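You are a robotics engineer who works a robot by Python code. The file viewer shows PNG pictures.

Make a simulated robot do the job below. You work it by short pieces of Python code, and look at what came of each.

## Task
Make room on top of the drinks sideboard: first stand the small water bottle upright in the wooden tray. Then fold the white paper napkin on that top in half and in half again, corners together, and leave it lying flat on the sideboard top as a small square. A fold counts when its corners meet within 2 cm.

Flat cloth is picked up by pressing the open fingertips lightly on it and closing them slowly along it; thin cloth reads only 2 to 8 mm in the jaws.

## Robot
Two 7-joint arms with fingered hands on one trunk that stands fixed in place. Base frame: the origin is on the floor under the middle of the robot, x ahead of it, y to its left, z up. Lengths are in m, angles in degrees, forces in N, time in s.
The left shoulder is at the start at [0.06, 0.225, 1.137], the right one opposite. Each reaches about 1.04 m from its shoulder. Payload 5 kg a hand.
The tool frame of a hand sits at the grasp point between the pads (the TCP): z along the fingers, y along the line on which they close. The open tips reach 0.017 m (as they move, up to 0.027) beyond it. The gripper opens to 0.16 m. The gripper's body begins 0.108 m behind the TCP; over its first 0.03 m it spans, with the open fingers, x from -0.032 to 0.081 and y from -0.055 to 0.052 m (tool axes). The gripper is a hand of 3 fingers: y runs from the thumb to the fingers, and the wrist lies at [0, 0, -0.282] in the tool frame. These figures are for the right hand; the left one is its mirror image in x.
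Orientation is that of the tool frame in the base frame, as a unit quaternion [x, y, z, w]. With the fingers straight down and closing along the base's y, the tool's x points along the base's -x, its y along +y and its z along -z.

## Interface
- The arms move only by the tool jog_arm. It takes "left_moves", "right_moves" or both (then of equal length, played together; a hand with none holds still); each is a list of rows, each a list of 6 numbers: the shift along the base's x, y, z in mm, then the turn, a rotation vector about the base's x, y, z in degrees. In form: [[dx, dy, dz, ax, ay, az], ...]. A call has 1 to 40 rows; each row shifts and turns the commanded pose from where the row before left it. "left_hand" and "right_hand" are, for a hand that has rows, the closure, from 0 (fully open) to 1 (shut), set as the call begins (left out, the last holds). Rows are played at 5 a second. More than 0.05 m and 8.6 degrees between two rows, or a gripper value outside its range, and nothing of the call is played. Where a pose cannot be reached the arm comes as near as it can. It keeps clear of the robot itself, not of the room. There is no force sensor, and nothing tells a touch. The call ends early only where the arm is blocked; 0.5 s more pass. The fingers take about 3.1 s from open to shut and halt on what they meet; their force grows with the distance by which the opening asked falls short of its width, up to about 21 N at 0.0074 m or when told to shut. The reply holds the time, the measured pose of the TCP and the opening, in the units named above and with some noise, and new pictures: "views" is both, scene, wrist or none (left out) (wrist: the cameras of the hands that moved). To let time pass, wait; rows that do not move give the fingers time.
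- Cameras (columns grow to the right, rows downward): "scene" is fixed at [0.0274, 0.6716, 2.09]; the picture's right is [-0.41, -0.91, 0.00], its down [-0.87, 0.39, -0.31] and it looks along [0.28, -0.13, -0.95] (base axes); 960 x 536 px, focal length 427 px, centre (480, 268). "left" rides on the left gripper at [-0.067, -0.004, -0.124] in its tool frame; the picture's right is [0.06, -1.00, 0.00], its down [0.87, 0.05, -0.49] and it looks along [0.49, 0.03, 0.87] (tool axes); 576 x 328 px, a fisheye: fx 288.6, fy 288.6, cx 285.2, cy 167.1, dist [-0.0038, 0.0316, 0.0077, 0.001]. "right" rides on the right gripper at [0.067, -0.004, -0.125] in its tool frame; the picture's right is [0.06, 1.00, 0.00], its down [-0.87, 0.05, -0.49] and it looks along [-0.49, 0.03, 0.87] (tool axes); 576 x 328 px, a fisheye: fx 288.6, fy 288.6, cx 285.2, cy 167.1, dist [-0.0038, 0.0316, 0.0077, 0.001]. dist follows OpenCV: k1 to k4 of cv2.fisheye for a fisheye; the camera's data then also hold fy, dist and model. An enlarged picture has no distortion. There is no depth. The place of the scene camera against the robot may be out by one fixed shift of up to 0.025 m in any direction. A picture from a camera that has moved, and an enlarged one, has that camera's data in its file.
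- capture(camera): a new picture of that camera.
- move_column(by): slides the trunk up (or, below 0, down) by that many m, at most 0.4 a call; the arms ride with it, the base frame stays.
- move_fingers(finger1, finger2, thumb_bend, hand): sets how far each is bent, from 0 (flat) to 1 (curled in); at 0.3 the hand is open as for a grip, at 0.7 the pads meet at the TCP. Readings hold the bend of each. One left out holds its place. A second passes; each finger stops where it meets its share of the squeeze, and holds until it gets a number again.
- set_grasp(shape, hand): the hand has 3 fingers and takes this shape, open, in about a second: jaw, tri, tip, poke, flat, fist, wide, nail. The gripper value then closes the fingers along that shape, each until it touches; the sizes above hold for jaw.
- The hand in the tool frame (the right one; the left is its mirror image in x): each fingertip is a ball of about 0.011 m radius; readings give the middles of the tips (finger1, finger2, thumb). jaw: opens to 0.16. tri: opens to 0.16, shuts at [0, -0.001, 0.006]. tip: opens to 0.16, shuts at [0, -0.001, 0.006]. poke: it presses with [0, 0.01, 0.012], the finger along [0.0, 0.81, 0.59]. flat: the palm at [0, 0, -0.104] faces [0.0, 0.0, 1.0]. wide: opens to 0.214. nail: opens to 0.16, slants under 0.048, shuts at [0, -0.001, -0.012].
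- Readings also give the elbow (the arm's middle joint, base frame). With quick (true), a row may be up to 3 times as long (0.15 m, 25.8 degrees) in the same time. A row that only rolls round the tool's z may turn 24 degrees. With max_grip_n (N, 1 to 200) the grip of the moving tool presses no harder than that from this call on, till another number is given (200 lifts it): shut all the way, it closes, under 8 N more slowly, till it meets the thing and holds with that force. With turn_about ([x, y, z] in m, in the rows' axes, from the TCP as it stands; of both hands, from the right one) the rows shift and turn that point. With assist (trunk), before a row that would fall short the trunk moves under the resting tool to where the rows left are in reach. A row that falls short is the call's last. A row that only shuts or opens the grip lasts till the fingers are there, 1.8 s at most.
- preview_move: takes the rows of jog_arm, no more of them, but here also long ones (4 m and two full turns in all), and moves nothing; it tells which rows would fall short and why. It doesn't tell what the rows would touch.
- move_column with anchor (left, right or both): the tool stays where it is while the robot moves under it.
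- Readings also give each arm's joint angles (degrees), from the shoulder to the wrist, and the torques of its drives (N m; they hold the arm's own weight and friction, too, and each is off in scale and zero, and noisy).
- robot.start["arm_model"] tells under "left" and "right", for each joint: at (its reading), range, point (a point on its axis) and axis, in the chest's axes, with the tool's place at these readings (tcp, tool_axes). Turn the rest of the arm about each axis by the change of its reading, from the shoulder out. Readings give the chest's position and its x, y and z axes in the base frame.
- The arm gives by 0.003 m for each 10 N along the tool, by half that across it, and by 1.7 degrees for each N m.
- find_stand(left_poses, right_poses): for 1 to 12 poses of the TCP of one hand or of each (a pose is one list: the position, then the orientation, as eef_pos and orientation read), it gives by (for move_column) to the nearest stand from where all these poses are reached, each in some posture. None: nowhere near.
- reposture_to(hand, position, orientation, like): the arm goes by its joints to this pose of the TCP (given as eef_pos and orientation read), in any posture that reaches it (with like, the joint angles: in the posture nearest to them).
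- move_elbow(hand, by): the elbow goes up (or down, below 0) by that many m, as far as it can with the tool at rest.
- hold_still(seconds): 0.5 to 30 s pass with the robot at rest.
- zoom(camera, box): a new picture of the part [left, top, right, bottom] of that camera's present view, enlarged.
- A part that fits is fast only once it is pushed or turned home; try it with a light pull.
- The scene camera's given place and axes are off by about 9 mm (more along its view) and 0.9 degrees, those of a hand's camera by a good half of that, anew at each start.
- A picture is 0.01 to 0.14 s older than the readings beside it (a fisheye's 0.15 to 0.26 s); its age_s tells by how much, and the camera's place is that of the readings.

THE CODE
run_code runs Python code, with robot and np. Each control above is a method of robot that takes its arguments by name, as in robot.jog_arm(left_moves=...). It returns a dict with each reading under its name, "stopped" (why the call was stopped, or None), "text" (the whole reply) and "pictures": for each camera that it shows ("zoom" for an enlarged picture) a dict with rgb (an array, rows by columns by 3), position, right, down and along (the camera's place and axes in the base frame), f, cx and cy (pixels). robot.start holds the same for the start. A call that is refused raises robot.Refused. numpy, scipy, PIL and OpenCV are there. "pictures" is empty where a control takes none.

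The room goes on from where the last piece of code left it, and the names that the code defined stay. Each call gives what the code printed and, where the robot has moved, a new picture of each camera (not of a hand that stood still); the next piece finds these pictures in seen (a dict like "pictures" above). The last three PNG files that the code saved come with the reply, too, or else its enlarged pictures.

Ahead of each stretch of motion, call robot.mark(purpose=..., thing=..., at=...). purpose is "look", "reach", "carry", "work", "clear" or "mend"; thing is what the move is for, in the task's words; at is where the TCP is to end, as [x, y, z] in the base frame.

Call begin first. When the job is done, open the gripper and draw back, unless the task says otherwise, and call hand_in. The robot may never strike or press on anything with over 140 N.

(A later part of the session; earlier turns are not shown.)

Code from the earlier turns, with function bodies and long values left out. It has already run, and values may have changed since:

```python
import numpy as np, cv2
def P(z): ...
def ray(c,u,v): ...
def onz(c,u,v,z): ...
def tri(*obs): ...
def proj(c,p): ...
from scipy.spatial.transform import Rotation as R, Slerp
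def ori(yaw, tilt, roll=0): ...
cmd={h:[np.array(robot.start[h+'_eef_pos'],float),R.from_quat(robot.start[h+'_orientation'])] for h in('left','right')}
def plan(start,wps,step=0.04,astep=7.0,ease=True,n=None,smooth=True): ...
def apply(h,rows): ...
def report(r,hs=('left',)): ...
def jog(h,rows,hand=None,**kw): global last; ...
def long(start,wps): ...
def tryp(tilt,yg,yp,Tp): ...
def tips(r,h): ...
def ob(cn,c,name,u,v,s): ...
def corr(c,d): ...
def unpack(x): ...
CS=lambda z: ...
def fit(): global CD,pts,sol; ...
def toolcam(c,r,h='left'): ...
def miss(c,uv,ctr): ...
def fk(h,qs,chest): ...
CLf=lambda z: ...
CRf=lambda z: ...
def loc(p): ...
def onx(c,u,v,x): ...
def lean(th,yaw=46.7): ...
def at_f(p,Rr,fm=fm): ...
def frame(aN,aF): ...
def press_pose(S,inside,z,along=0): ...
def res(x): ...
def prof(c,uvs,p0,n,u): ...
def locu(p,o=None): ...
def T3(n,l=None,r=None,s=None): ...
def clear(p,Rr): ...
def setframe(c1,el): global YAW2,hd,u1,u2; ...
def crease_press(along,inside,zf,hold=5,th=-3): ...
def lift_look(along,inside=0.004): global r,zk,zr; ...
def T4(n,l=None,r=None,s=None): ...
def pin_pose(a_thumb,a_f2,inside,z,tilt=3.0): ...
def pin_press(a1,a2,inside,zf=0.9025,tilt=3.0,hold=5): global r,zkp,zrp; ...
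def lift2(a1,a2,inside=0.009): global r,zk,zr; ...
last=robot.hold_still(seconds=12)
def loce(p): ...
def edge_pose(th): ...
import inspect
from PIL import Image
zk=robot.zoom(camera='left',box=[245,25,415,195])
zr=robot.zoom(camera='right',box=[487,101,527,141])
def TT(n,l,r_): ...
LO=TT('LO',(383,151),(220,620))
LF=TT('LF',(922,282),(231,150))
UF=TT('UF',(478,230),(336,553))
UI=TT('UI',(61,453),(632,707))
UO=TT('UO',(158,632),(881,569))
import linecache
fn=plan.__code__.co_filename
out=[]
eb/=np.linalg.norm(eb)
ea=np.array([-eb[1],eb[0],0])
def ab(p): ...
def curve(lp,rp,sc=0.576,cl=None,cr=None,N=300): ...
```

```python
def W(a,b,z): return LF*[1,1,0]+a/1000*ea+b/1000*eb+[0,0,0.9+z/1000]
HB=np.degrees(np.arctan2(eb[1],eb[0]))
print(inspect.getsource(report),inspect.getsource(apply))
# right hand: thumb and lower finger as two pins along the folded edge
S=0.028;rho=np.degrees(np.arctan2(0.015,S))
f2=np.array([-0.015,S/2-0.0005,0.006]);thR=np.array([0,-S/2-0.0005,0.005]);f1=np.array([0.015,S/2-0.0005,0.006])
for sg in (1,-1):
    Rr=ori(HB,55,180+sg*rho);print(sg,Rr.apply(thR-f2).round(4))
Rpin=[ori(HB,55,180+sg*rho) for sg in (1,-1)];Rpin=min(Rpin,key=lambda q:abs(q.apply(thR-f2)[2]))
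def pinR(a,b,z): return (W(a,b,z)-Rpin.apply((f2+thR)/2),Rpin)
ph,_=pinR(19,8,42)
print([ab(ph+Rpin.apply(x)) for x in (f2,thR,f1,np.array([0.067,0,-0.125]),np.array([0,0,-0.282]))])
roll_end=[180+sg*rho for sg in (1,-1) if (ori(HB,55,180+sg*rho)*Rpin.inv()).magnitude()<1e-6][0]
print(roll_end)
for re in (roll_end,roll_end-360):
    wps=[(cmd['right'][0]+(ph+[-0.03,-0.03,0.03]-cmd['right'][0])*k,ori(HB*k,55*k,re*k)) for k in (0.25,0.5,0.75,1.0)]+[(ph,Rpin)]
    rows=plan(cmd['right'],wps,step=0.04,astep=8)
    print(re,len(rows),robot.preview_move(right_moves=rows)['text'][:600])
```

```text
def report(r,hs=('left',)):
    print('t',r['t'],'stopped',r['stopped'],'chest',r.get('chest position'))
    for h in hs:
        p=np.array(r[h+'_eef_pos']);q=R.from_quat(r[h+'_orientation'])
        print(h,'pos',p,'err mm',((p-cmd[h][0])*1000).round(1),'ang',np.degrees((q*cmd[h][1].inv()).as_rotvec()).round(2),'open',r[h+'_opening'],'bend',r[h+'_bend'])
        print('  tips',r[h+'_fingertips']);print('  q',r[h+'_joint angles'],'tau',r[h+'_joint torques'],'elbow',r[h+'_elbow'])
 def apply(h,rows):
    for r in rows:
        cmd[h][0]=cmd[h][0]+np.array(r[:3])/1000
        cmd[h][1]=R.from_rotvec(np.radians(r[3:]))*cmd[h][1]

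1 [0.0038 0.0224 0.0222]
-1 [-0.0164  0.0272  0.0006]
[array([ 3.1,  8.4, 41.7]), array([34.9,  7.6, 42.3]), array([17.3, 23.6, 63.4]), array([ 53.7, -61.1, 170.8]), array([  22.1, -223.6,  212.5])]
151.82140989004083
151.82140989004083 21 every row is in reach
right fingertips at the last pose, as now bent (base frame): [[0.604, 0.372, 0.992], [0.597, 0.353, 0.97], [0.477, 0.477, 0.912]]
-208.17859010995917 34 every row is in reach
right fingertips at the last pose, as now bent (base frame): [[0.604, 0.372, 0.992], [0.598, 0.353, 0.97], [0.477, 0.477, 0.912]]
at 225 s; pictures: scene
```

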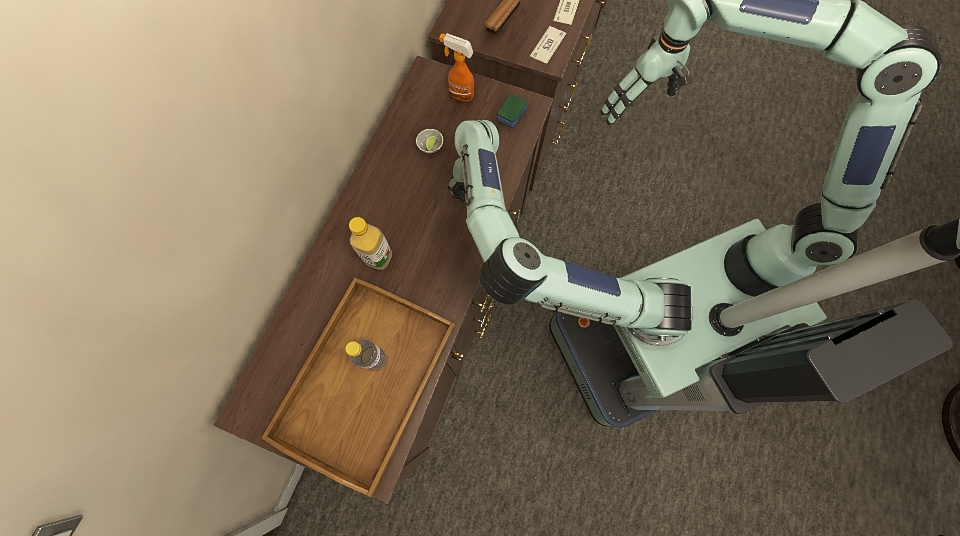

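```python
def jog2(lr,rr,lh=None,rh=None,**kw):
    global last
    n=max(len(lr),len(rr));lr=lr+[[0]*6]*(n-len(lr));rr=rr+[[0]*6]*(n-len(rr))
    a=dict(left_moves=lr,right_moves=rr)
    if lh is not None:a['left_hand']=lh
    if rh is not None:a['right_hand']=rh
    last=robot.jog_arm(**a,**kw);apply('left',lr);apply('right',rr);report(last,('left','right'));return last
re=roll_end
wps=[(cmd['right'][0]+(ph+[-0.03,-0.03,0.03]-cmd['right'][0])*k,ori(HB*k,55*k,re*k)) for k in (0.25,0.5,0.75,1.0)]+[(ph,Rpin)]
rowsR=plan(cmd['right'],wps,step=0.036,astep=7.5)
dsw=0.835*ea-0.55*eb;dsw/=np.linalg.norm(dsw);YH=np.degrees(np.arctan2(dsw[1],dsw[0]))-90
thL=np.array([0,-0.056,0.0052])
E0=W(18,64,0)
def hook(s,z,th=25,yaw=None,off=0): return at_f(E0+s/1000*dsw+[0,0,z/1000]+off/1000*np.array([dsw[1],-dsw[0],0]),lean(th,YH if yaw is None else yaw),thL)
hp=hook(-20,42)
rowsL=plan(cmd['left'],[((cmd['left'][0]+hp[0])/2+[0.01,0.01,0.018],lean(8,10)),hp],step=0.03,astep=7.5)
print(len(rowsR),len(rowsL),YH,hp[0])
n=max(len(rowsL),len(rowsR))
t=robot.preview_move(left_moves=rowsL+[[0]*6]*(n-len(rowsL)),right_moves=rowsR+[[0]*6]*(n-len(rowsR)))['text'];print(t[:500])
if t.startswith('every'):
    robot.mark(purpose='mend',thing='white paper napkin',at=[float(x) for x in ph])
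    r=jog2(rowsL,rowsR,lh=0.45,rh=0.96,views='wrist')
    print([ab(x) for x in tips(last,'right')],[ab(x) for x in tips(last,'left')])
```

```text
22 17 62.92173180101261 [0.56107283 0.45452071 0.97037942]
every row is in reach
left fingertips at the last pose, as now bent (base frame): [[0.543, 0.48, 0.978], [0.529, 0.453, 0.977], [0.581, 0.443, 0.955]]
right fingertips at the last pose, as now bent (base frame): [[0.604, 0.373, 0.992], [0.597, 0.353, 0.97], [0.477, 0.477, 0.912]]
t 230.1 stopped None chest [0.0, -0.0005, 1.1373]
left pos [0.5616 0.4547 0.9703] err mm [ 0.5  0.2 -0.1] ang [-0.28 -0.07  0.24] open 0.0887 bend [0.48, 0.48, 0.48]
  tips [[-0.0157, 0.0538, 0.0076], [0.015, 0.0539, 0.0067], [0.0, -0.0561, 0.0048]]
  q [35.9, 46.9, 41.0, 77.6, -96.4, 117.5, 130.0] tau [-8.4, -37.44, 9.51, -7.14, -0.12, 0.66, -0.01] elbow [0.3304, 0.4647, 1.3186]
right pos [0.5351 0.4158 0.9505] err mm [-0.2 -1.4 -0.3] ang [ 0.12  0.01 -0.09] open 0.0063 bend [0.69, 0.69, 0.68]
  tips [[0.0149, 0.0132, 0.0056], [-0.0148, 0.0127, 0.0062], [0.0002, -0.0152, 0.0051]]
  q [-91.0, 81.7, -46.2, 88.9, -7.8, -3.4, 122.3] tau [-4.83, -28.0, -9.89, -5.34, 0.17, -0.75, 0.16] elbow [0.0828, 0.1402, 1.3044]
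[array([16.3, 22.3, 63.2]), array([ 2.8,  7.6, 41.1]), array([34.5,  6.8, 41.9])] [array([93.8, 33.2, 85.9]), array([76.6,  7.8, 86.9]), array([ 1. , 75.8, 42.4])]
at 230 s; pictures: scene, right, left
```

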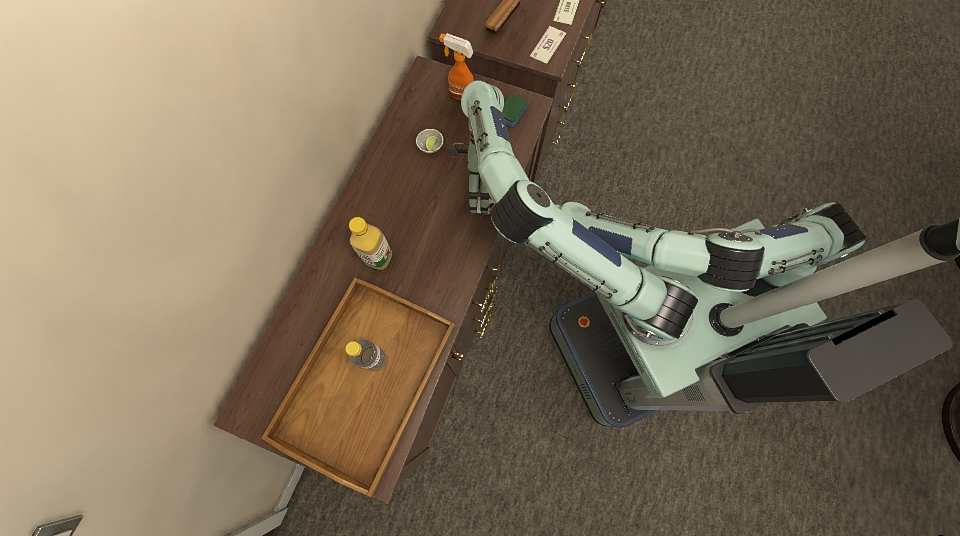

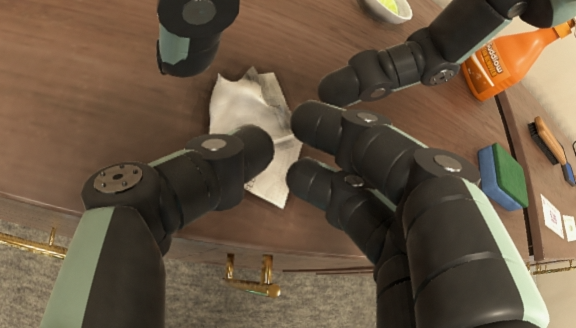

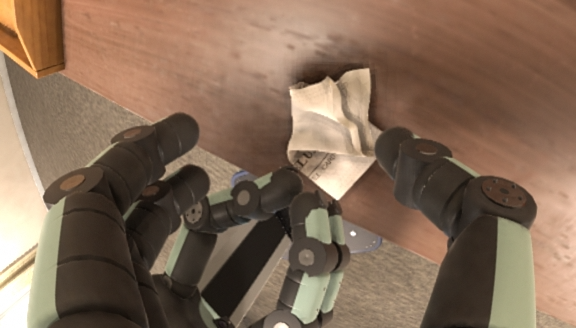

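```python
zk=robot.zoom(camera='left',box=[250,55,420,225])
zr=robot.zoom(camera='right',box=[180,55,350,225])
import cv2
def proj(c,p):
    d=np.array(p)-np.array(c['position']);z=d@np.array(c['along'])
    return np.array([c['cx']+c['f']*(d@np.array(c['right']))/z,c['cy']+c['f']*(d@np.array(c['down']))/z])
def show(z,C,pts,name):
    im=np.ascontiguousarray(z['pictures']['zoom']['rgb']).copy();c=C(z)
    im=cv2.resize(im,None,fx=1.5,fy=1.5,interpolation=cv2.INTER_CUBIC)
    for p in pts:
        u=proj(c,p)*1.5;cv2.circle(im,(int(u[0]),int(u[1])),4,(255,0,0),1)
    Image.fromarray(im).save(f'/tmp/{name}.png')
pts=[LF,LO,UF,UI,UO]+list(tips(last,'right'))+[tips(last,'left')[2],W(3,8,12),W(35,8,12)]
print(CLf(zk).keys())
show(zk,CLf,pts,'a');show(zr,CRf,pts,'b')
```

```text
dict_keys(['position', 'right', 'down', 'along', 'f', 'cx', 'cy', 'age_s', 'rgb'])
at 230 s; pictures: a.png, b.png
```

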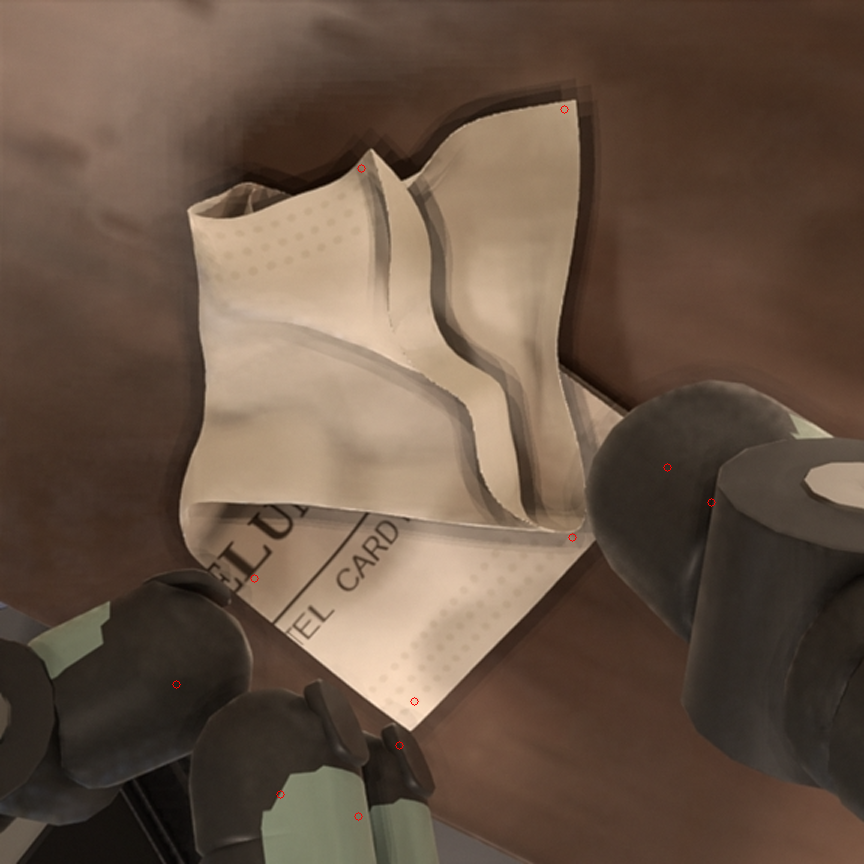

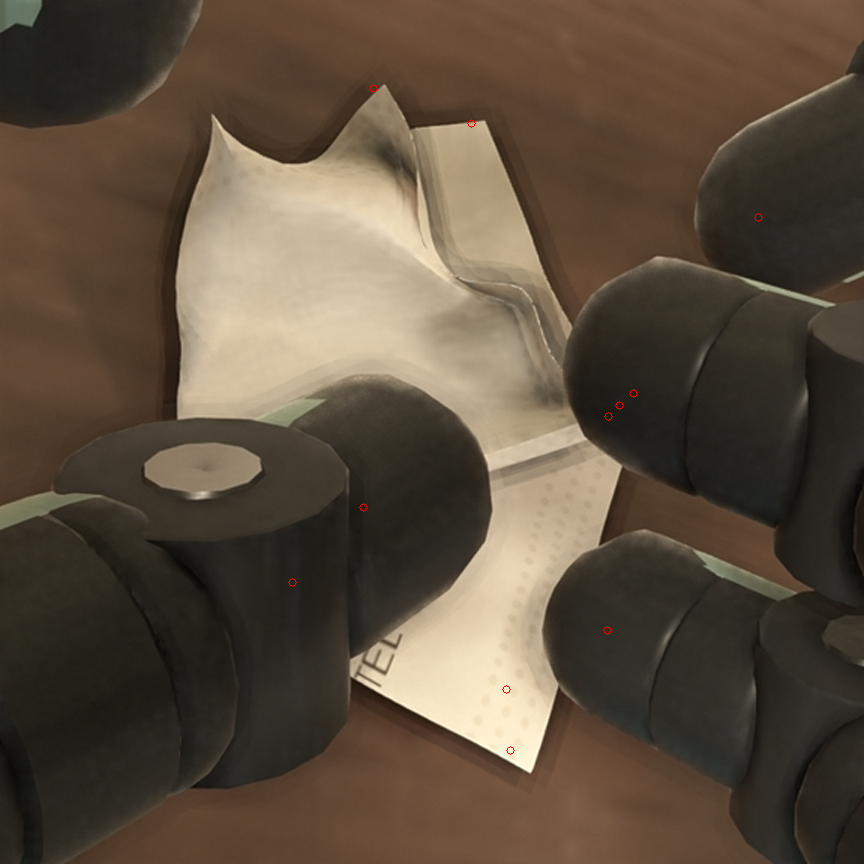

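```python
s=1/1.5
for n_,l,r_ in (('LF',(412,731),(531,772)),('UI',(577,100),(485,121)),('UO',(372,150),(385,85)),('CO',(190,208),(212,114)),('TEL',(297,632),(368,672))):
    print(ab(TT(n_,l,r_)))
print([ab(onz(CLf(zk),578*s,532*s,z)) for z in (0.915,0.919)],[ab(onz(CLf(zk),183*s,530*s,z)) for z in (0.910,0.915,0.92)])
```

```text
LF [0.5412 0.3919 0.909 ] n,t 0.6598 -0.1056 [0.0022, 0.0022]
[-2.8  0.1  9. ]
UI [0.6018 0.474  0.9125] n,t 0.7607 -0.0904 [0.0006, 0.0006]
[38.7 93.3 12.5]
UO [0.5808 0.4802 0.9239] n,t 0.7502 -0.0711 [0.0006, 0.0006]
[54.5 78.1 23.9]
CO [0.5549 0.4849 0.9237] n,t 0.7352 -0.0495 [0.0002, 0.0002]
[71.3 57.9 23.7]
TEL [0.5308 0.4152 0.9096] n,t 0.6689 -0.0817 [0.0016, 0.0016]
[22.6  2.6  9.6]
[array([ 3.9, 50. , 15. ]), array([ 4.6, 52. , 19. ])] [array([49. ,  5.6, 10. ]), array([48.6,  9.3, 15. ]), array([48.1, 13. , 20. ])]
at 230 s; pictures: none, as the robot has not moved
```

```python
pp,_=pinR(20,9.5,10.5)
rowsR=plan(cmd['right'],[(pp,Rpin)],step=0.008)
hp=hook(-21,20,yaw=55)
rowsL=plan(cmd['left'],[hp],n=len(rowsR))
robot.mark(purpose='mend',thing='white paper napkin',at=[float(x) for x in pp])
r=jog2(rowsL,rowsR+[[0]*6],views='wrist')
print([ab(x) for x in tips(last,'right')],[ab(x) for x in tips(last,'left')])
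zk=robot.zoom(camera='left',box=[250,55,440,245])
zr=robot.zoom(camera='right',box=[180,15,380,215])
```

```text
t 232.8 stopped None chest [-0.0003, -0.0008, 1.1379]
left pos [0.5659 0.4609 0.9512] err mm [0.5 1.1 2.8] ang [-0.   -0.18  0.26] open 0.0887 bend [0.48, 0.48, 0.48]
  tips [[-0.0157, 0.0538, 0.0076], [0.015, 0.0539, 0.0067], [0.0, -0.0561, 0.0048]]
  q [43.6, 54.9, 57.2, 79.8, -116.9, 127.7, 123.0] tau [-7.98, -38.33, 12.4, -4.1, -0.12, 0.46, 0.08] elbow [0.3306, 0.4979, 1.2657]
right pos [0.5357 0.4193 0.9221] err mm [-0.4  0.5  2.8] ang [ 0.2  -0.08  0.1 ] open 0.007 bend [0.69, 0.69, 0.68]
  tips [[0.0149, 0.0132, 0.0056], [-0.0148, 0.0127, 0.0062], [0.0002, -0.013, 0.0038]]
  q [-91.1, 85.6, -46.6, 87.9, -4.9, -5.7, 123.5] tau [-3.62, -23.69, -7.54, -3.64, 0.13, -0.08, 0.07] elbow [0.0795, 0.1516, 1.2821]
[array([19.1, 24.5, 34.8]), array([ 5.6,  9.9, 12.7]), array([35.3,  8.5, 15.1])] [array([98.7, 47.2, 66.9]), array([85.1, 19.7, 67.7]), array([ 1. , 76.9, 23.3])]
at 233 s; pictures: scene, right, left, 394_zoom.png, 395_zoom.png
```

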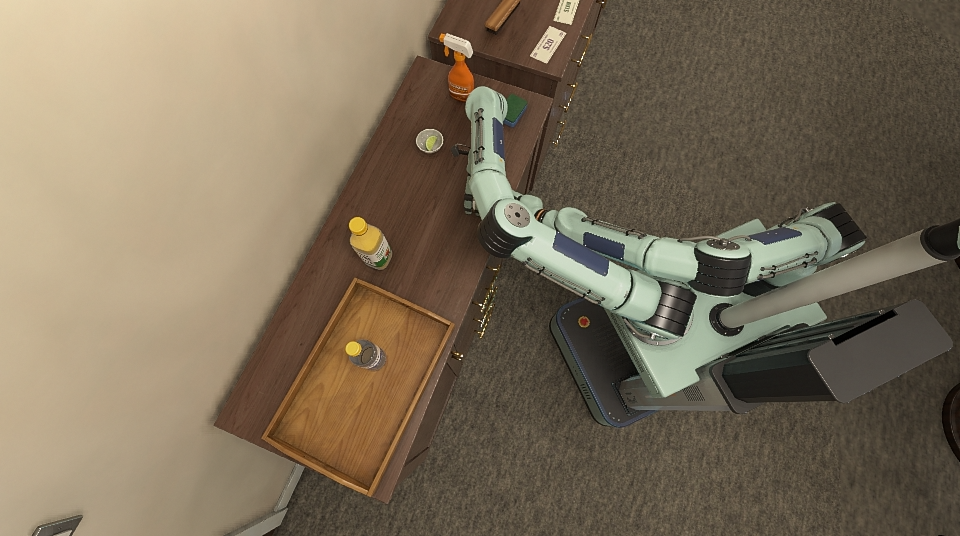

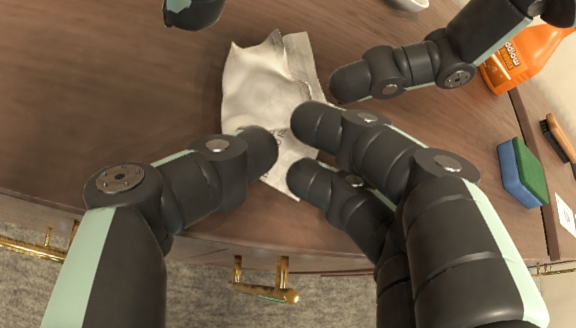

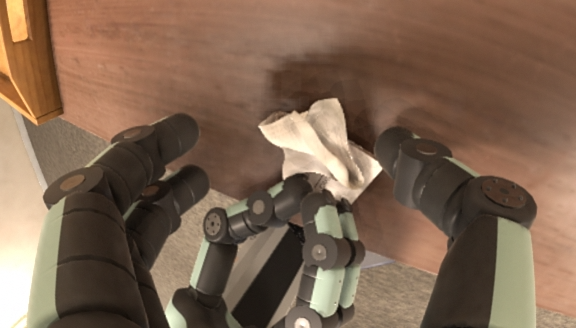

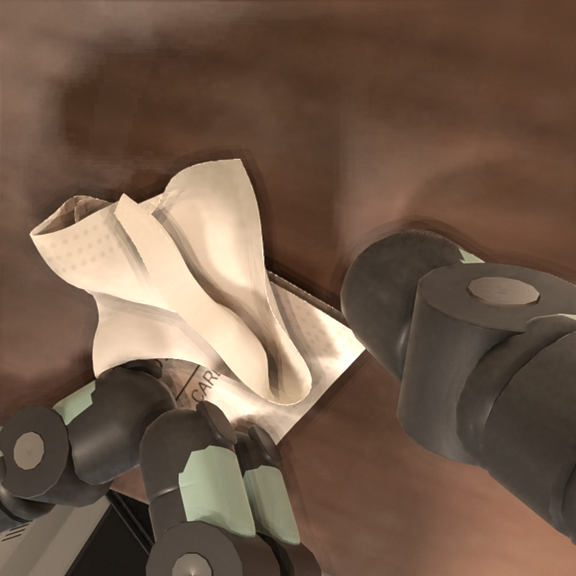

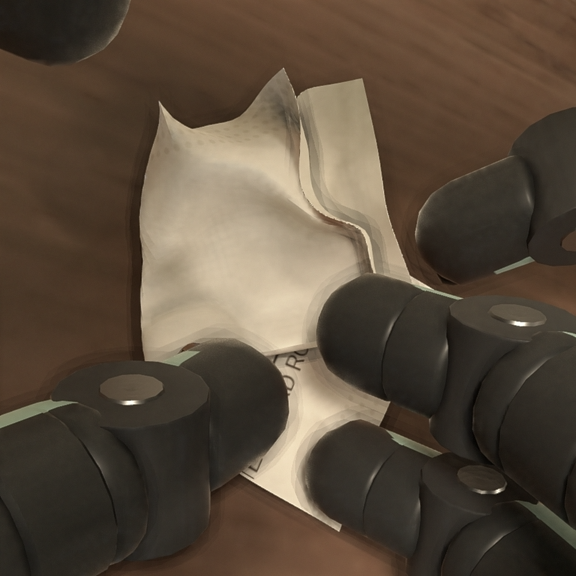

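```python
s=1
for n_,l,r_ in (('UI',(241,158),(362,79)),('UO',(124,193),(283,68)),('CO',(30,234),(160,101))):
    print(ab(TT(n_,l,r_)))
for e,p,q in curve([(250,185),(259,215),(265,255),(272,290),(285,325),(303,355)],[(362,79),(370,120),(378,170),(388,215),(402,255),(412,280),(425,310)],sc=1): print(ab(p),round(e*1000,2),q.round())
print('LO',[ab(onz(CLf(zk),366,347,z)) for z in (0.905,0.91,0.915)],'UF',[ab(onz(CLf(zk),302,402,z)) for z in (0.915,0.92,0.925)])
```

```text
UI [0.5982 0.4728 0.9352] n,t 0.7573 -0.0887 [0.0007, 0.0007]
[39.4 89.6 35.2]
UO [0.5769 0.4792 0.9377] n,t 0.7468 -0.0691 [0.0003, 0.0003]
[55.5 74.2 37.7]
CO [0.5496 0.4833 0.9323] n,t 0.7304 -0.0469 [0.0003, 0.0003]
[72.5 52.5 32.3]
[36.7 86.2 34.8] 0.03 [365.  94.]
[32.9 81.5 33.1] 0.04 [370. 122.]
[28.3 74.7 31.7] 0.03 [376. 156.]
[23.9 68.5 30.3] 0.05 [382. 188.]
[18.2 62.4 28.3] 0.04 [392. 225.]
[11.8 57.4 26.1] 0.05 [404. 261.]
LO [array([-0.5, 54.8,  5. ]), array([ 0.4, 57.4, 10. ]), array([ 1.2, 60.1, 15. ])] UF [array([ 4.9, 40.2, 15. ]), array([ 5.6, 43.5, 20. ]), array([ 6.3, 46.9, 25. ])]
at 233 s; pictures: none, as the robot has not moved
```

```python
def hk(a,b,z,yaw,th=25): return at_f(W(a,b,z),lean(th,yaw),thL)
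wp=[hk(4,72,18,55),hk(8,67.5,17.5,55),hk(12,65,19,55),hk(16,63,25,55),hk(22,61,31,54),hk(30,57.5,33.5,52),hk(39,53,33,50),hk(47,49,31,48),hk(52,47,29,46)]
rows=long(cmd['left'],wp)
t=robot.preview_move(left_moves=rows)['text'];print(t[:200])
if t.startswith('every'):
    robot.mark(purpose='mend',thing='white paper napkin',at=[float(x) for x in wp[-1][0]])
    r=jog('left',rows,views='wrist')
    print([ab(x) for x in tips(last,'right')],[ab(x) for x in tips(last,'left')])
    zk=robot.zoom(camera='left',box=[250,55,470,275])
    zr=robot.zoom(camera='right',box=[160,0,380,220])
```

```text
every row is in reach
left fingertips at the last pose, as now bent (base frame): [[0.493, 0.542, 0.976], [0.472, 0.521, 0.976], [0.555, 0.462, 0.931]]
t 235.4 stopped None chest [-0.0003, -0.0009, 1.1374]
left pos [0.5195 0.4961 0.9578] err mm [-0.5 -0.3  0.4] ang [-0.01  0.01  0.2 ] open 0.088 bend [0.48, 0.48, 0.48]
  tips [[-0.0157, 0.0538, 0.0076], [0.015, 0.0539, 0.0067], [0.0, -0.0561, 0.0048]]
  q [53.2, 49.5, 61.7, 91.9, -116.2, 122.6, 119.5] tau [-6.92, -35.34, 12.41, -4.3, -0.19, 0.43, 0.04] elbow [0.2787, 0.5284, 1.2885]
[array([18.4, 23.8, 35.2]), array([ 4.2, 10.2, 13.2]), array([36.3,  7.8, 14.1])] [array([152.8,  32.8,  73.6]), array([143.7,   3.5,  74.5]), array([51.7, 46.6, 29.7])]
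at 236 s; pictures: scene, left, 399_zoom.png, 400_zoom.png
```

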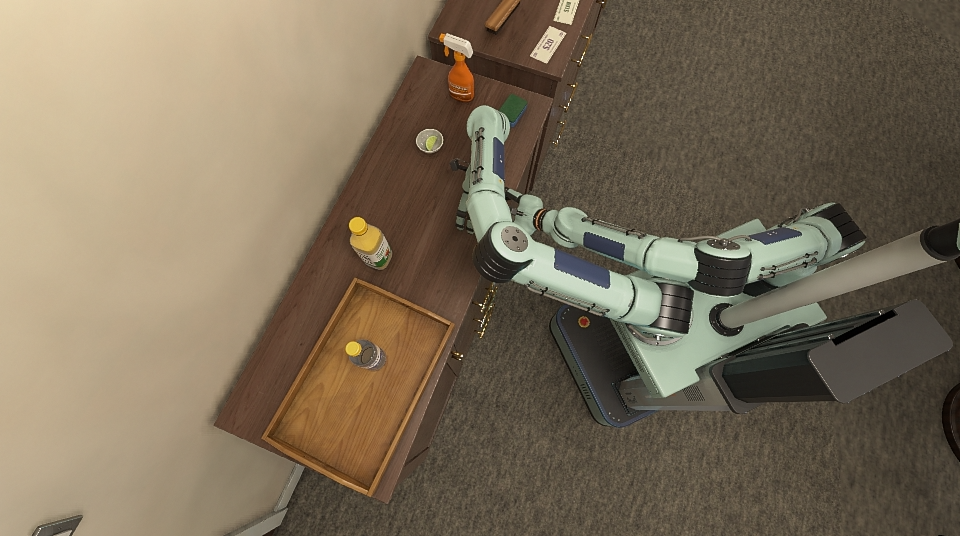

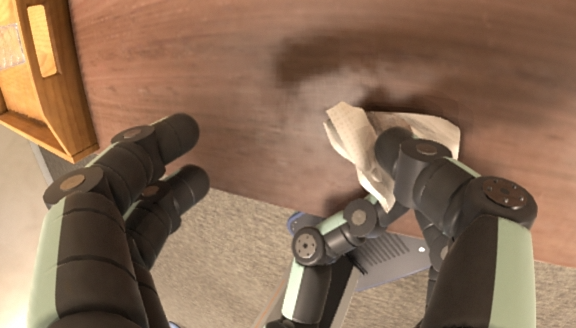

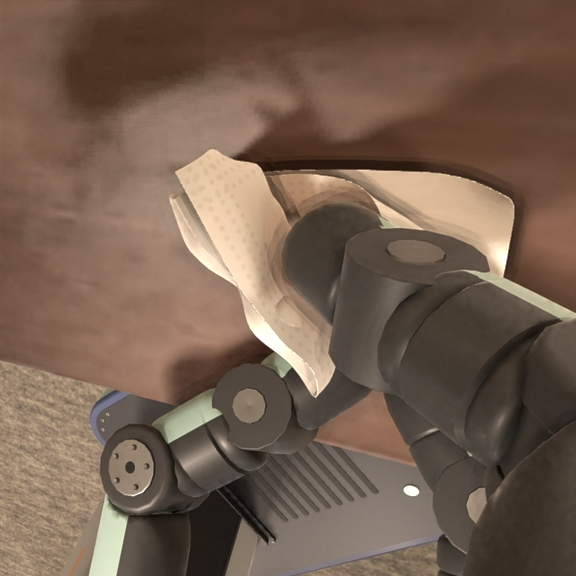

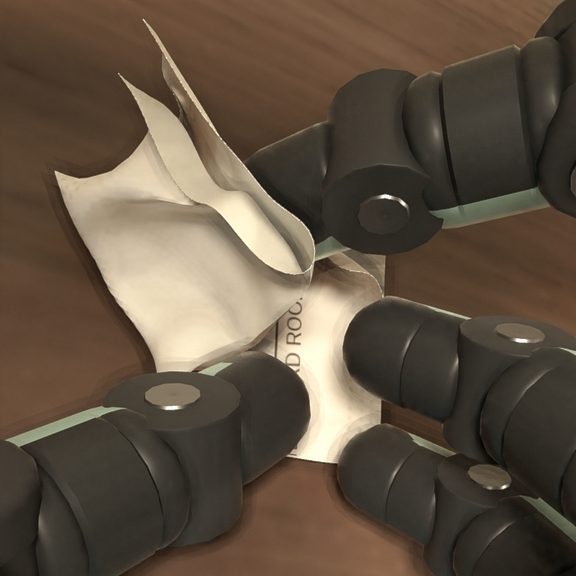

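```python
zk=robot.zoom(camera='left',box=[350,85,480,215])
zr=robot.zoom(camera='right',box=[230,60,350,180])
zs=robot.zoom(camera='scene',box=[430,160,540,270])
for uv in ((515,205),):
    pass
```

```text
at 236 s; pictures: 402_zoom.png, 403_zoom.png, 404_zoom.png
```

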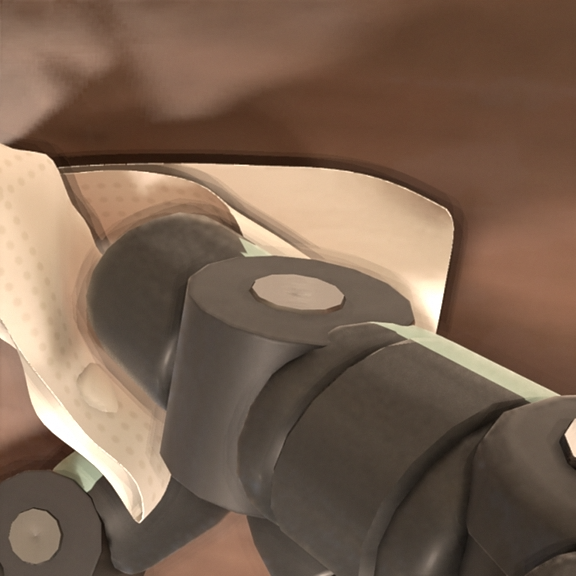

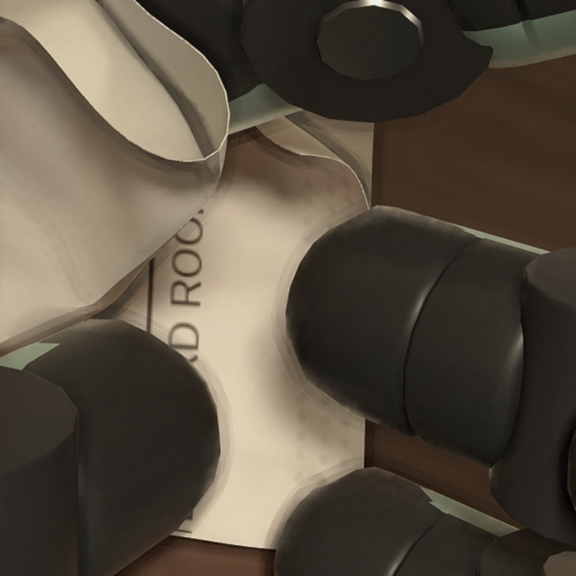

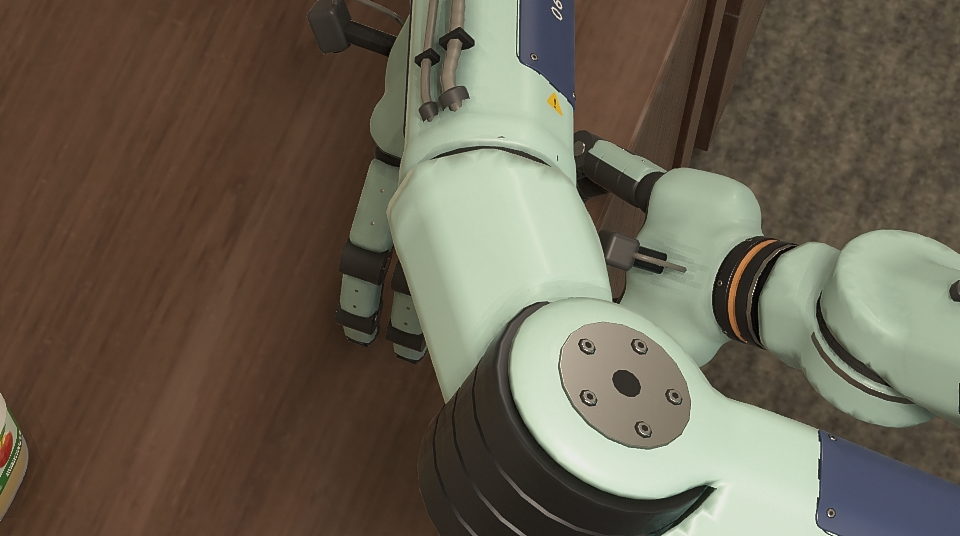

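```python
print('bottom LO',[ab(onz(CLf(zk),452,207,z)) for z in (0.902,0.906)],'open edge',[ab(onz(CLf(zk),u,v,0.903)) for u,v in ((350,170),(200,162),(65,167))],'end edge',ab(onz(CLf(zk),437,333,0.903)))
print('R end edge',[ab(onz(CRf(zr),u,v,0.903)) for u,v in ((374,125),(365,440))],'folded edge',[ab(onz(CRf(zr),u,v,0.903)) for u,v in ((175,537),(272,549))])
zk=robot.zoom(camera='left',box=[250,55,470,275])
zr=robot.zoom(camera='right',box=[160,0,380,220])
for n_,l,r_ in (('UI',(176,172),(143,19)),('UO',(171,194),(119,73)),('UF',(317,395),(310,270))):
    print(ab(TT(n_,l,r_)))
print('CO',[ab(onz(CRf(zr),55,171,z)) for z in (0.903,0.91)],'CF',[ab(onz(CRf(zr),157,368,z)) for z in (0.903,0.91)])
```

```text
bottom LO [array([22.7, 62.8,  2. ]), array([23.8, 63.9,  6. ])] open edge [array([37.9, 63.3,  3. ]), array([57.9, 56.8,  3. ]), array([77.3, 48.3,  3. ])] end edge [14.3 44.1  3. ]
R end edge [array([16.5, 86.5,  3. ]), array([ 2. , 35.5,  3. ])] folded edge [array([21.5,  9.3,  3. ]), array([ 9.3, 14.1,  3. ])]
UI [0.545  0.5033 0.9489] n,t 0.7413 -0.0295 [0.0, 0.0]
[92.2 58.4 48.9]
UO [0.5376 0.4996 0.9416] n,t 0.7334 -0.0269 [0.0005, 0.0005]
[92.6 50.1 41.6]
UF [0.5374 0.4437 0.9511] n,t 0.6937 -0.0663 [0.0023, 0.0023]
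[44.1 22.4 51.1]
CO [array([103.9,  50.6,   3. ]), array([101.4,  45.1,  10. ])] CF [array([59.6, 14.6,  3. ]), array([59.2, 10.8, 10. ])]
at 236 s; pictures: 405_zoom.png, 406_zoom.png
```

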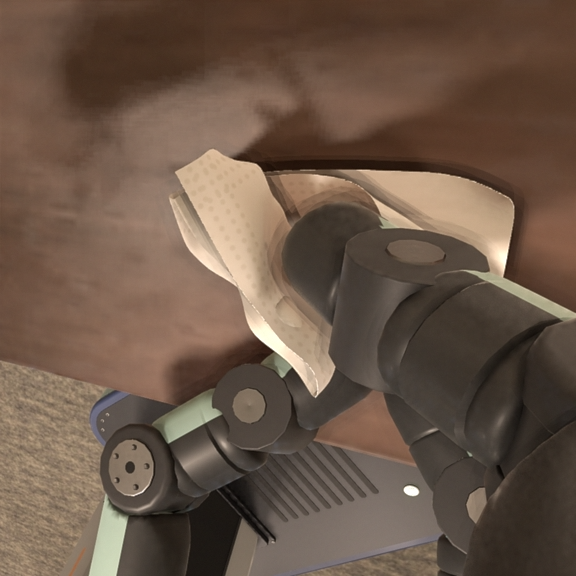

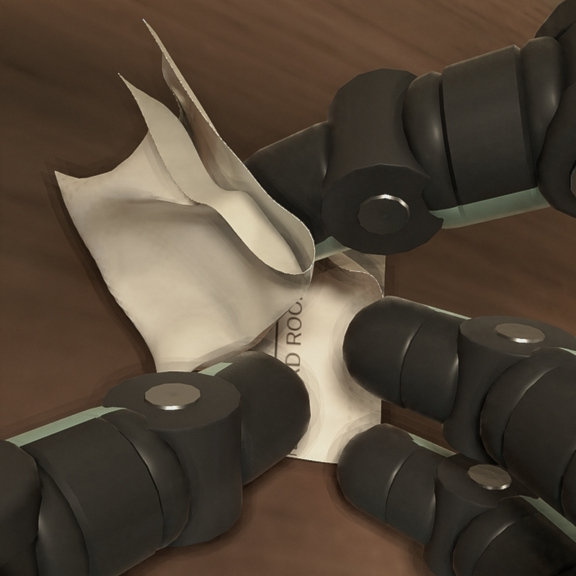

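```python
O0=LF.copy();ea0,eb0=ea.copy(),eb.copy()
ea=0.935*ea0-0.355*eb0;ea/=np.linalg.norm(ea);eb=np.array([ea[1],-ea[0],0])
LF=O0*[1,1,0]-0.003*ea+0.014*eb+[0,0,0.9]
HB2=np.degrees(np.arctan2(eb[1],eb[0]));print(HB2,[ab(x) for x in tips(last,'right')],[ab(x) for x in tips(last,'left')])
Rp0=Rpin
Rpin=R.from_euler('z',16,degrees=True)*R.from_rotvec(np.radians(1.5)*(-eb0))*Rp0
pp,_=pinR(27,12,9.0);print([ab(pp+Rpin.apply(x)) for x in (f1,f2,thR)])
c0=cmd['right'][0];mid=Slerp([0,1],R.concatenate([Rp0,Rpin]))
wpR=[(c0+[0,0,0.004],Rp0),(c0+[0,0,0.009],Rp0),(c0+(pp-c0)*0.25+[0,0,0.012],mid(0.25)),(c0+(pp-c0)*0.6+[0,0,0.013],mid(0.6)),(c0+(pp-c0)*0.9+[0,0,0.013],mid(0.9)),(pp+[0,0,0.011],Rpin),(pp+[0,0,0.006],Rpin),(pp+[0,0,0.002],Rpin),(pp,Rpin),(pp,Rpin)]
rowsR=[[0]*6]*2+long(cmd['right'],wpR)
rowsL=plan(cmd['left'],[hk(22,57,39,48)],n=4)
t=robot.preview_move(left_moves=rowsL+[[0]*6]*(len(rowsR)-4),right_moves=rowsR)['text'];print(t[:200])
if t.startswith('every'):
    robot.mark(purpose='mend',thing='white paper napkin',at=[float(x) for x in pp])
    r=jog2(rowsL,rowsR,views='wrist')
    print([ab(x) for x in tips(last,'right')],[ab(x) for x in tips(last,'left')])
    zk=robot.zoom(camera='left',box=[250,75,470,295])
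    zr=robot.zoom(camera='right',box=[160,0,380,220])
```

```text
50.340254690613584 [array([11.8, 14.8, 35.2]), array([ 3.3, -3. , 13.2]), array([34.2,  6.2, 14.1])] [array([134.2,  70.9,  73.6]), array([136.2,  40.3,  74.5]), array([34.8, 47.9, 29.7])]
[array([24.5, 27.4, 30.4]), array([11.1, 11.1,  9.1]), array([42.9, 12.9,  8.9])]
every row is in reach
left fingertips at the last pose, as now bent (base frame): [[0.505, 0.538, 0.986], [0.485, 0.516, 0.986], [0.57, 0.46, 0.941]]
right fingertips at the last pose, as now bent (ba
t 238.6 stopped None chest [-0.0004, -0.0008, 1.1375]
left pos [0.5343 0.493  0.9691] err mm [-0.  -0.6  1.7] ang [-0.07 -0.06  0.09] open 0.088 bend [0.48, 0.48, 0.48]
  tips [[-0.0157, 0.0538, 0.0076], [0.015, 0.0539, 0.0067], [0.0, -0.0561, 0.0048]]
  q [50.2, 49.5, 59.9, 87.6, -115.7, 124.3, 118.2] tau [-7.09, -36.67, 12.06, -4.96, -0.19, 0.44, 0.05] elbow [0.2886, 0.5167, 1.2966]
right pos [0.5342 0.4312 0.9211] err mm [-0.8 -0.4  3.4] ang [ 0.54 -0.1   0.23] open 0.0066 bend [0.69, 0.69, 0.68]
  tips [[0.0149, 0.0132, 0.0056], [-0.0145, 0.014, 0.0062], [-0.0005, -0.0133, 0.004]]
  q [-82.5, 79.8, -39.5, 91.0, -12.2, -21.7, 116.9] tau [-2.94, -22.25, -5.55, -2.57, -0.02, 0.41, 0.03] elbow [0.1361, 0.1317, 1.3119]
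[array([25.2, 26.1, 34. ]), array([11.4, 11. , 12.9]), array([42.1, 11.3, 13.1])] [array([121.5,  76.3,  84.9]), array([122.4,  45.6,  85.7]), array([21.3, 56.6, 41.1])]
at 239 s; pictures: scene, right, left, 409_zoom.png, 410_zoom.png
```

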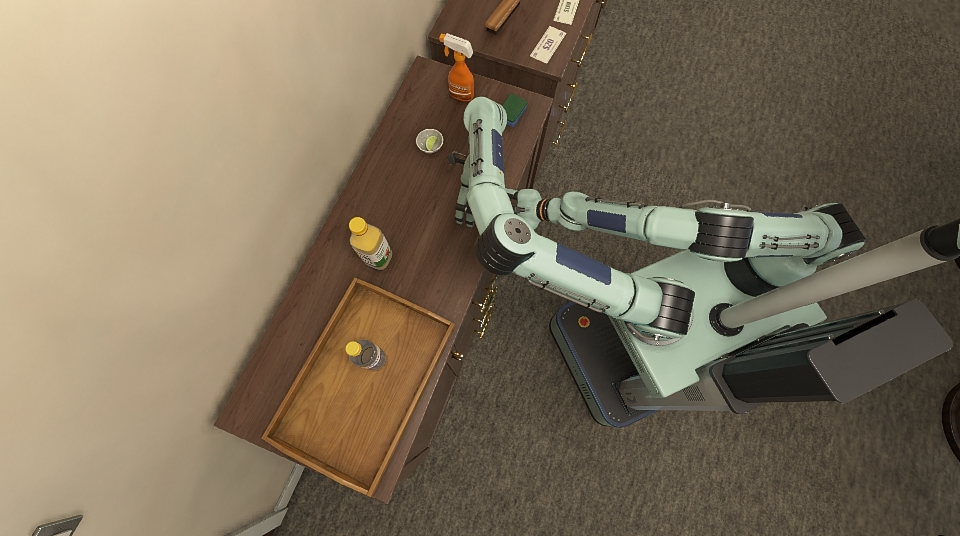

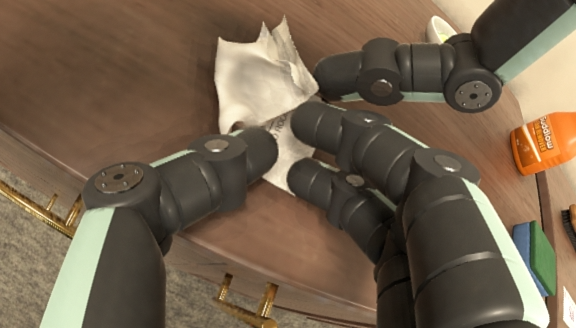

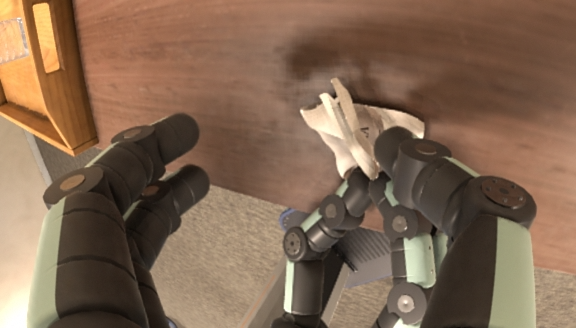

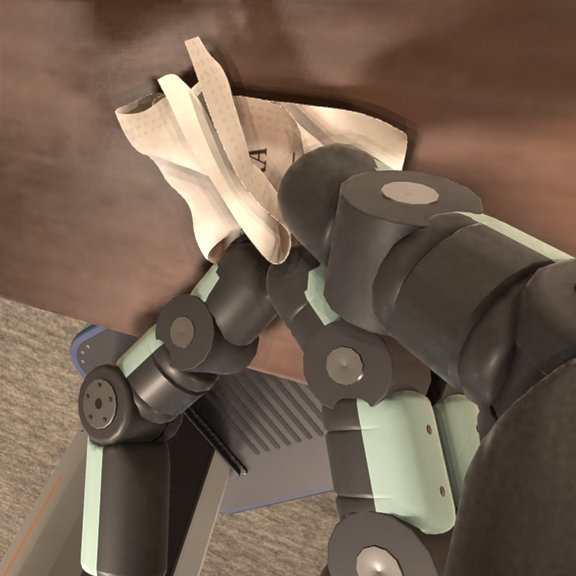

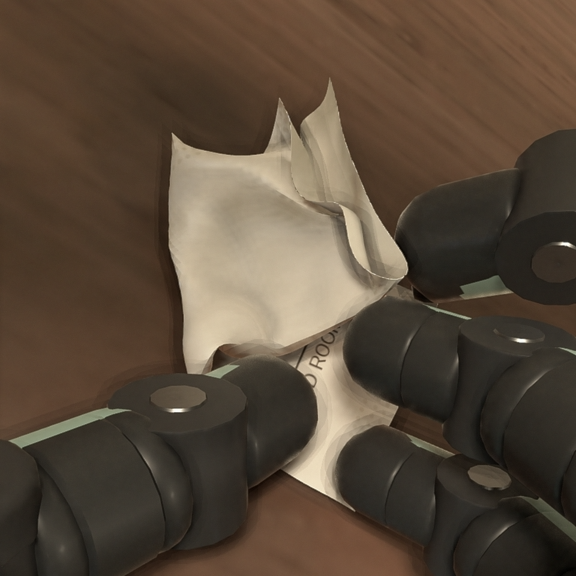

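```python
print('bottom LO',[ab(onz(CLf(zk),407,133,z)) for z in (0.902,0.908)],'open edge',[ab(onz(CLf(zk),u,v,0.903)) for u,v in ((380,118),(290,102),(240,97))],'end edge',ab(onz(CLf(zk),402,170,0.903)))
print('R end edge',[ab(onz(CRf(zr),u,v,0.903)) for u,v in ((392,425),(398,407))],'folded edge',[ab(onz(CRf(zr),u,v,0.903)) for u,v in ((283,470),(355,512))])
for n_,l,r_ in (('UI',(185,40),(330,77)),('UO',(158,79),(280,97)),('UF',(283,262),(406,277)),('CO',(115,111),(172,132)),('CF',(211,262),(190,372))):
    print(ab(TT(n_,l,r_)))
zk2=robot.zoom(camera='left',box=[315,85,435,205])
zr2=robot.zoom(camera='right',box=[270,80,350,160])
```

```text
bottom LO [array([ 8.7, 58.8,  2. ]), array([ 8.9, 60.9,  8. ])] open edge [array([15.7, 63. ,  3. ]), array([39.1, 66.6,  3. ]), array([53.1, 67.7,  3. ])] end edge [ 8.5 48.5  3. ]
R end edge [array([ 3.3, 35. ,  3. ]), array([ 2.6, 41.2,  3. ])] folded edge [array([29.5,  9.4,  3. ]), array([8.1, 6.5, 3. ])]
UI [0.5653 0.5107 0.9415] n,t 0.7608 -0.0386 [0.0, 0.0]
[57.6 91.9 41.5]
UO [0.5523 0.5084 0.937 ] n,t 0.75 -0.031 [0.0002, 0.0002]
[66.1 81.9 37. ]
UF [0.5533 0.4543 0.9482] n,t 0.7125 -0.07 [0.0018, 0.0018]
[30.8 40.9 48.2]
CO [0.5297 0.51   0.9232] n,t 0.7352 -0.0139 [0.0006, 0.0006]
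[84.5 68.7 23.2]
CF [0.5164 0.4544 0.9139] n,t 0.6865 -0.0438 [0.0006, 0.0006]
[59.3 17.4 13.9]
at 239 s; pictures: 412_zoom.png, 413_zoom.png
```

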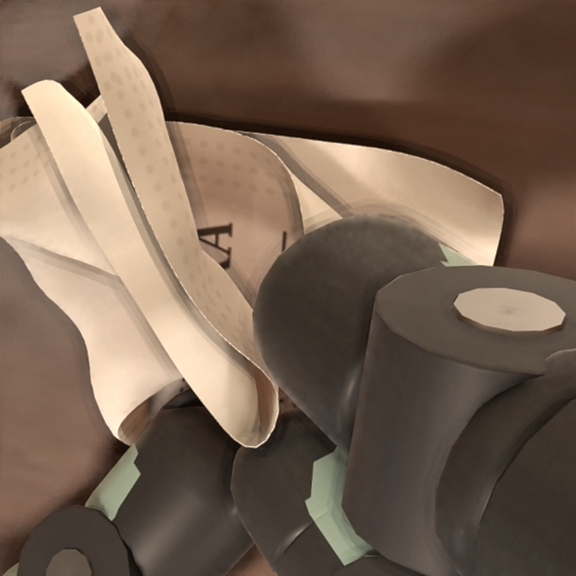

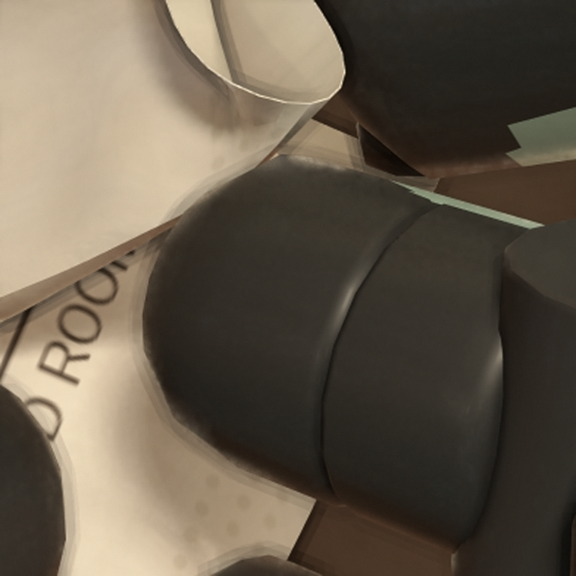

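```python
wp=[hk(*x) for x in ((26,56,36,48),(33,55,35,48),(42,53,38,48),(53,50,41,48),(66,47,42,48),(79,44,39,48),(90,42,33,48),(98,41,27,48),(102,40,23,48))]
rows=long(cmd['left'],wp)
t=robot.preview_move(left_moves=rows)['text'];print(t[:200])
if t.startswith('every'):
    robot.mark(purpose='mend',thing='white paper napkin',at=[float(x) for x in wp[-1][0]])
    r=jog('left',rows,views='wrist')
    print([ab(x) for x in tips(last,'right')],[ab(x) for x in tips(last,'left')])
    zk=robot.zoom(camera='left',box=[300,50,560,310])
    zr=robot.zoom(camera='right',box=[110,0,380,220])
```

```text
every row is in reach
left fingertips at the last pose, as now bent (base frame): [[0.433, 0.576, 0.97], [0.413, 0.554, 0.97], [0.498, 0.498, 0.925]]
t 240.9 stopped None chest [-0.0004, -0.0011, 1.1378]
left pos [0.4605 0.5301 0.9515] err mm [-1.4 -1.4  0.1] ang [-0.12 -0.21  0.08] open 0.0887 bend [0.48, 0.48, 0.48]
  tips [[-0.0157, 0.0538, 0.0076], [0.015, 0.0539, 0.0067], [0.0, -0.0561, 0.0048]]
  q [64.1, 46.2, 65.6, 100.3, -114.0, 118.2, 122.7] tau [-5.41, -33.34, 11.84, -4.24, -0.27, 0.4, 0.09] elbow [0.2238, 0.5602, 1.3]
[array([24.7, 27.8, 34.3]), array([11.7, 11.8, 12.9]), array([43.3, 14.1, 11.7])] [array([202. ,  57.7,  67.1]), array([202.9,  27. ,  68. ]), array([101.8,  38.1,  23.6])]
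at 241 s; pictures: scene, left, 416_zoom.png, 417_zoom.png
```

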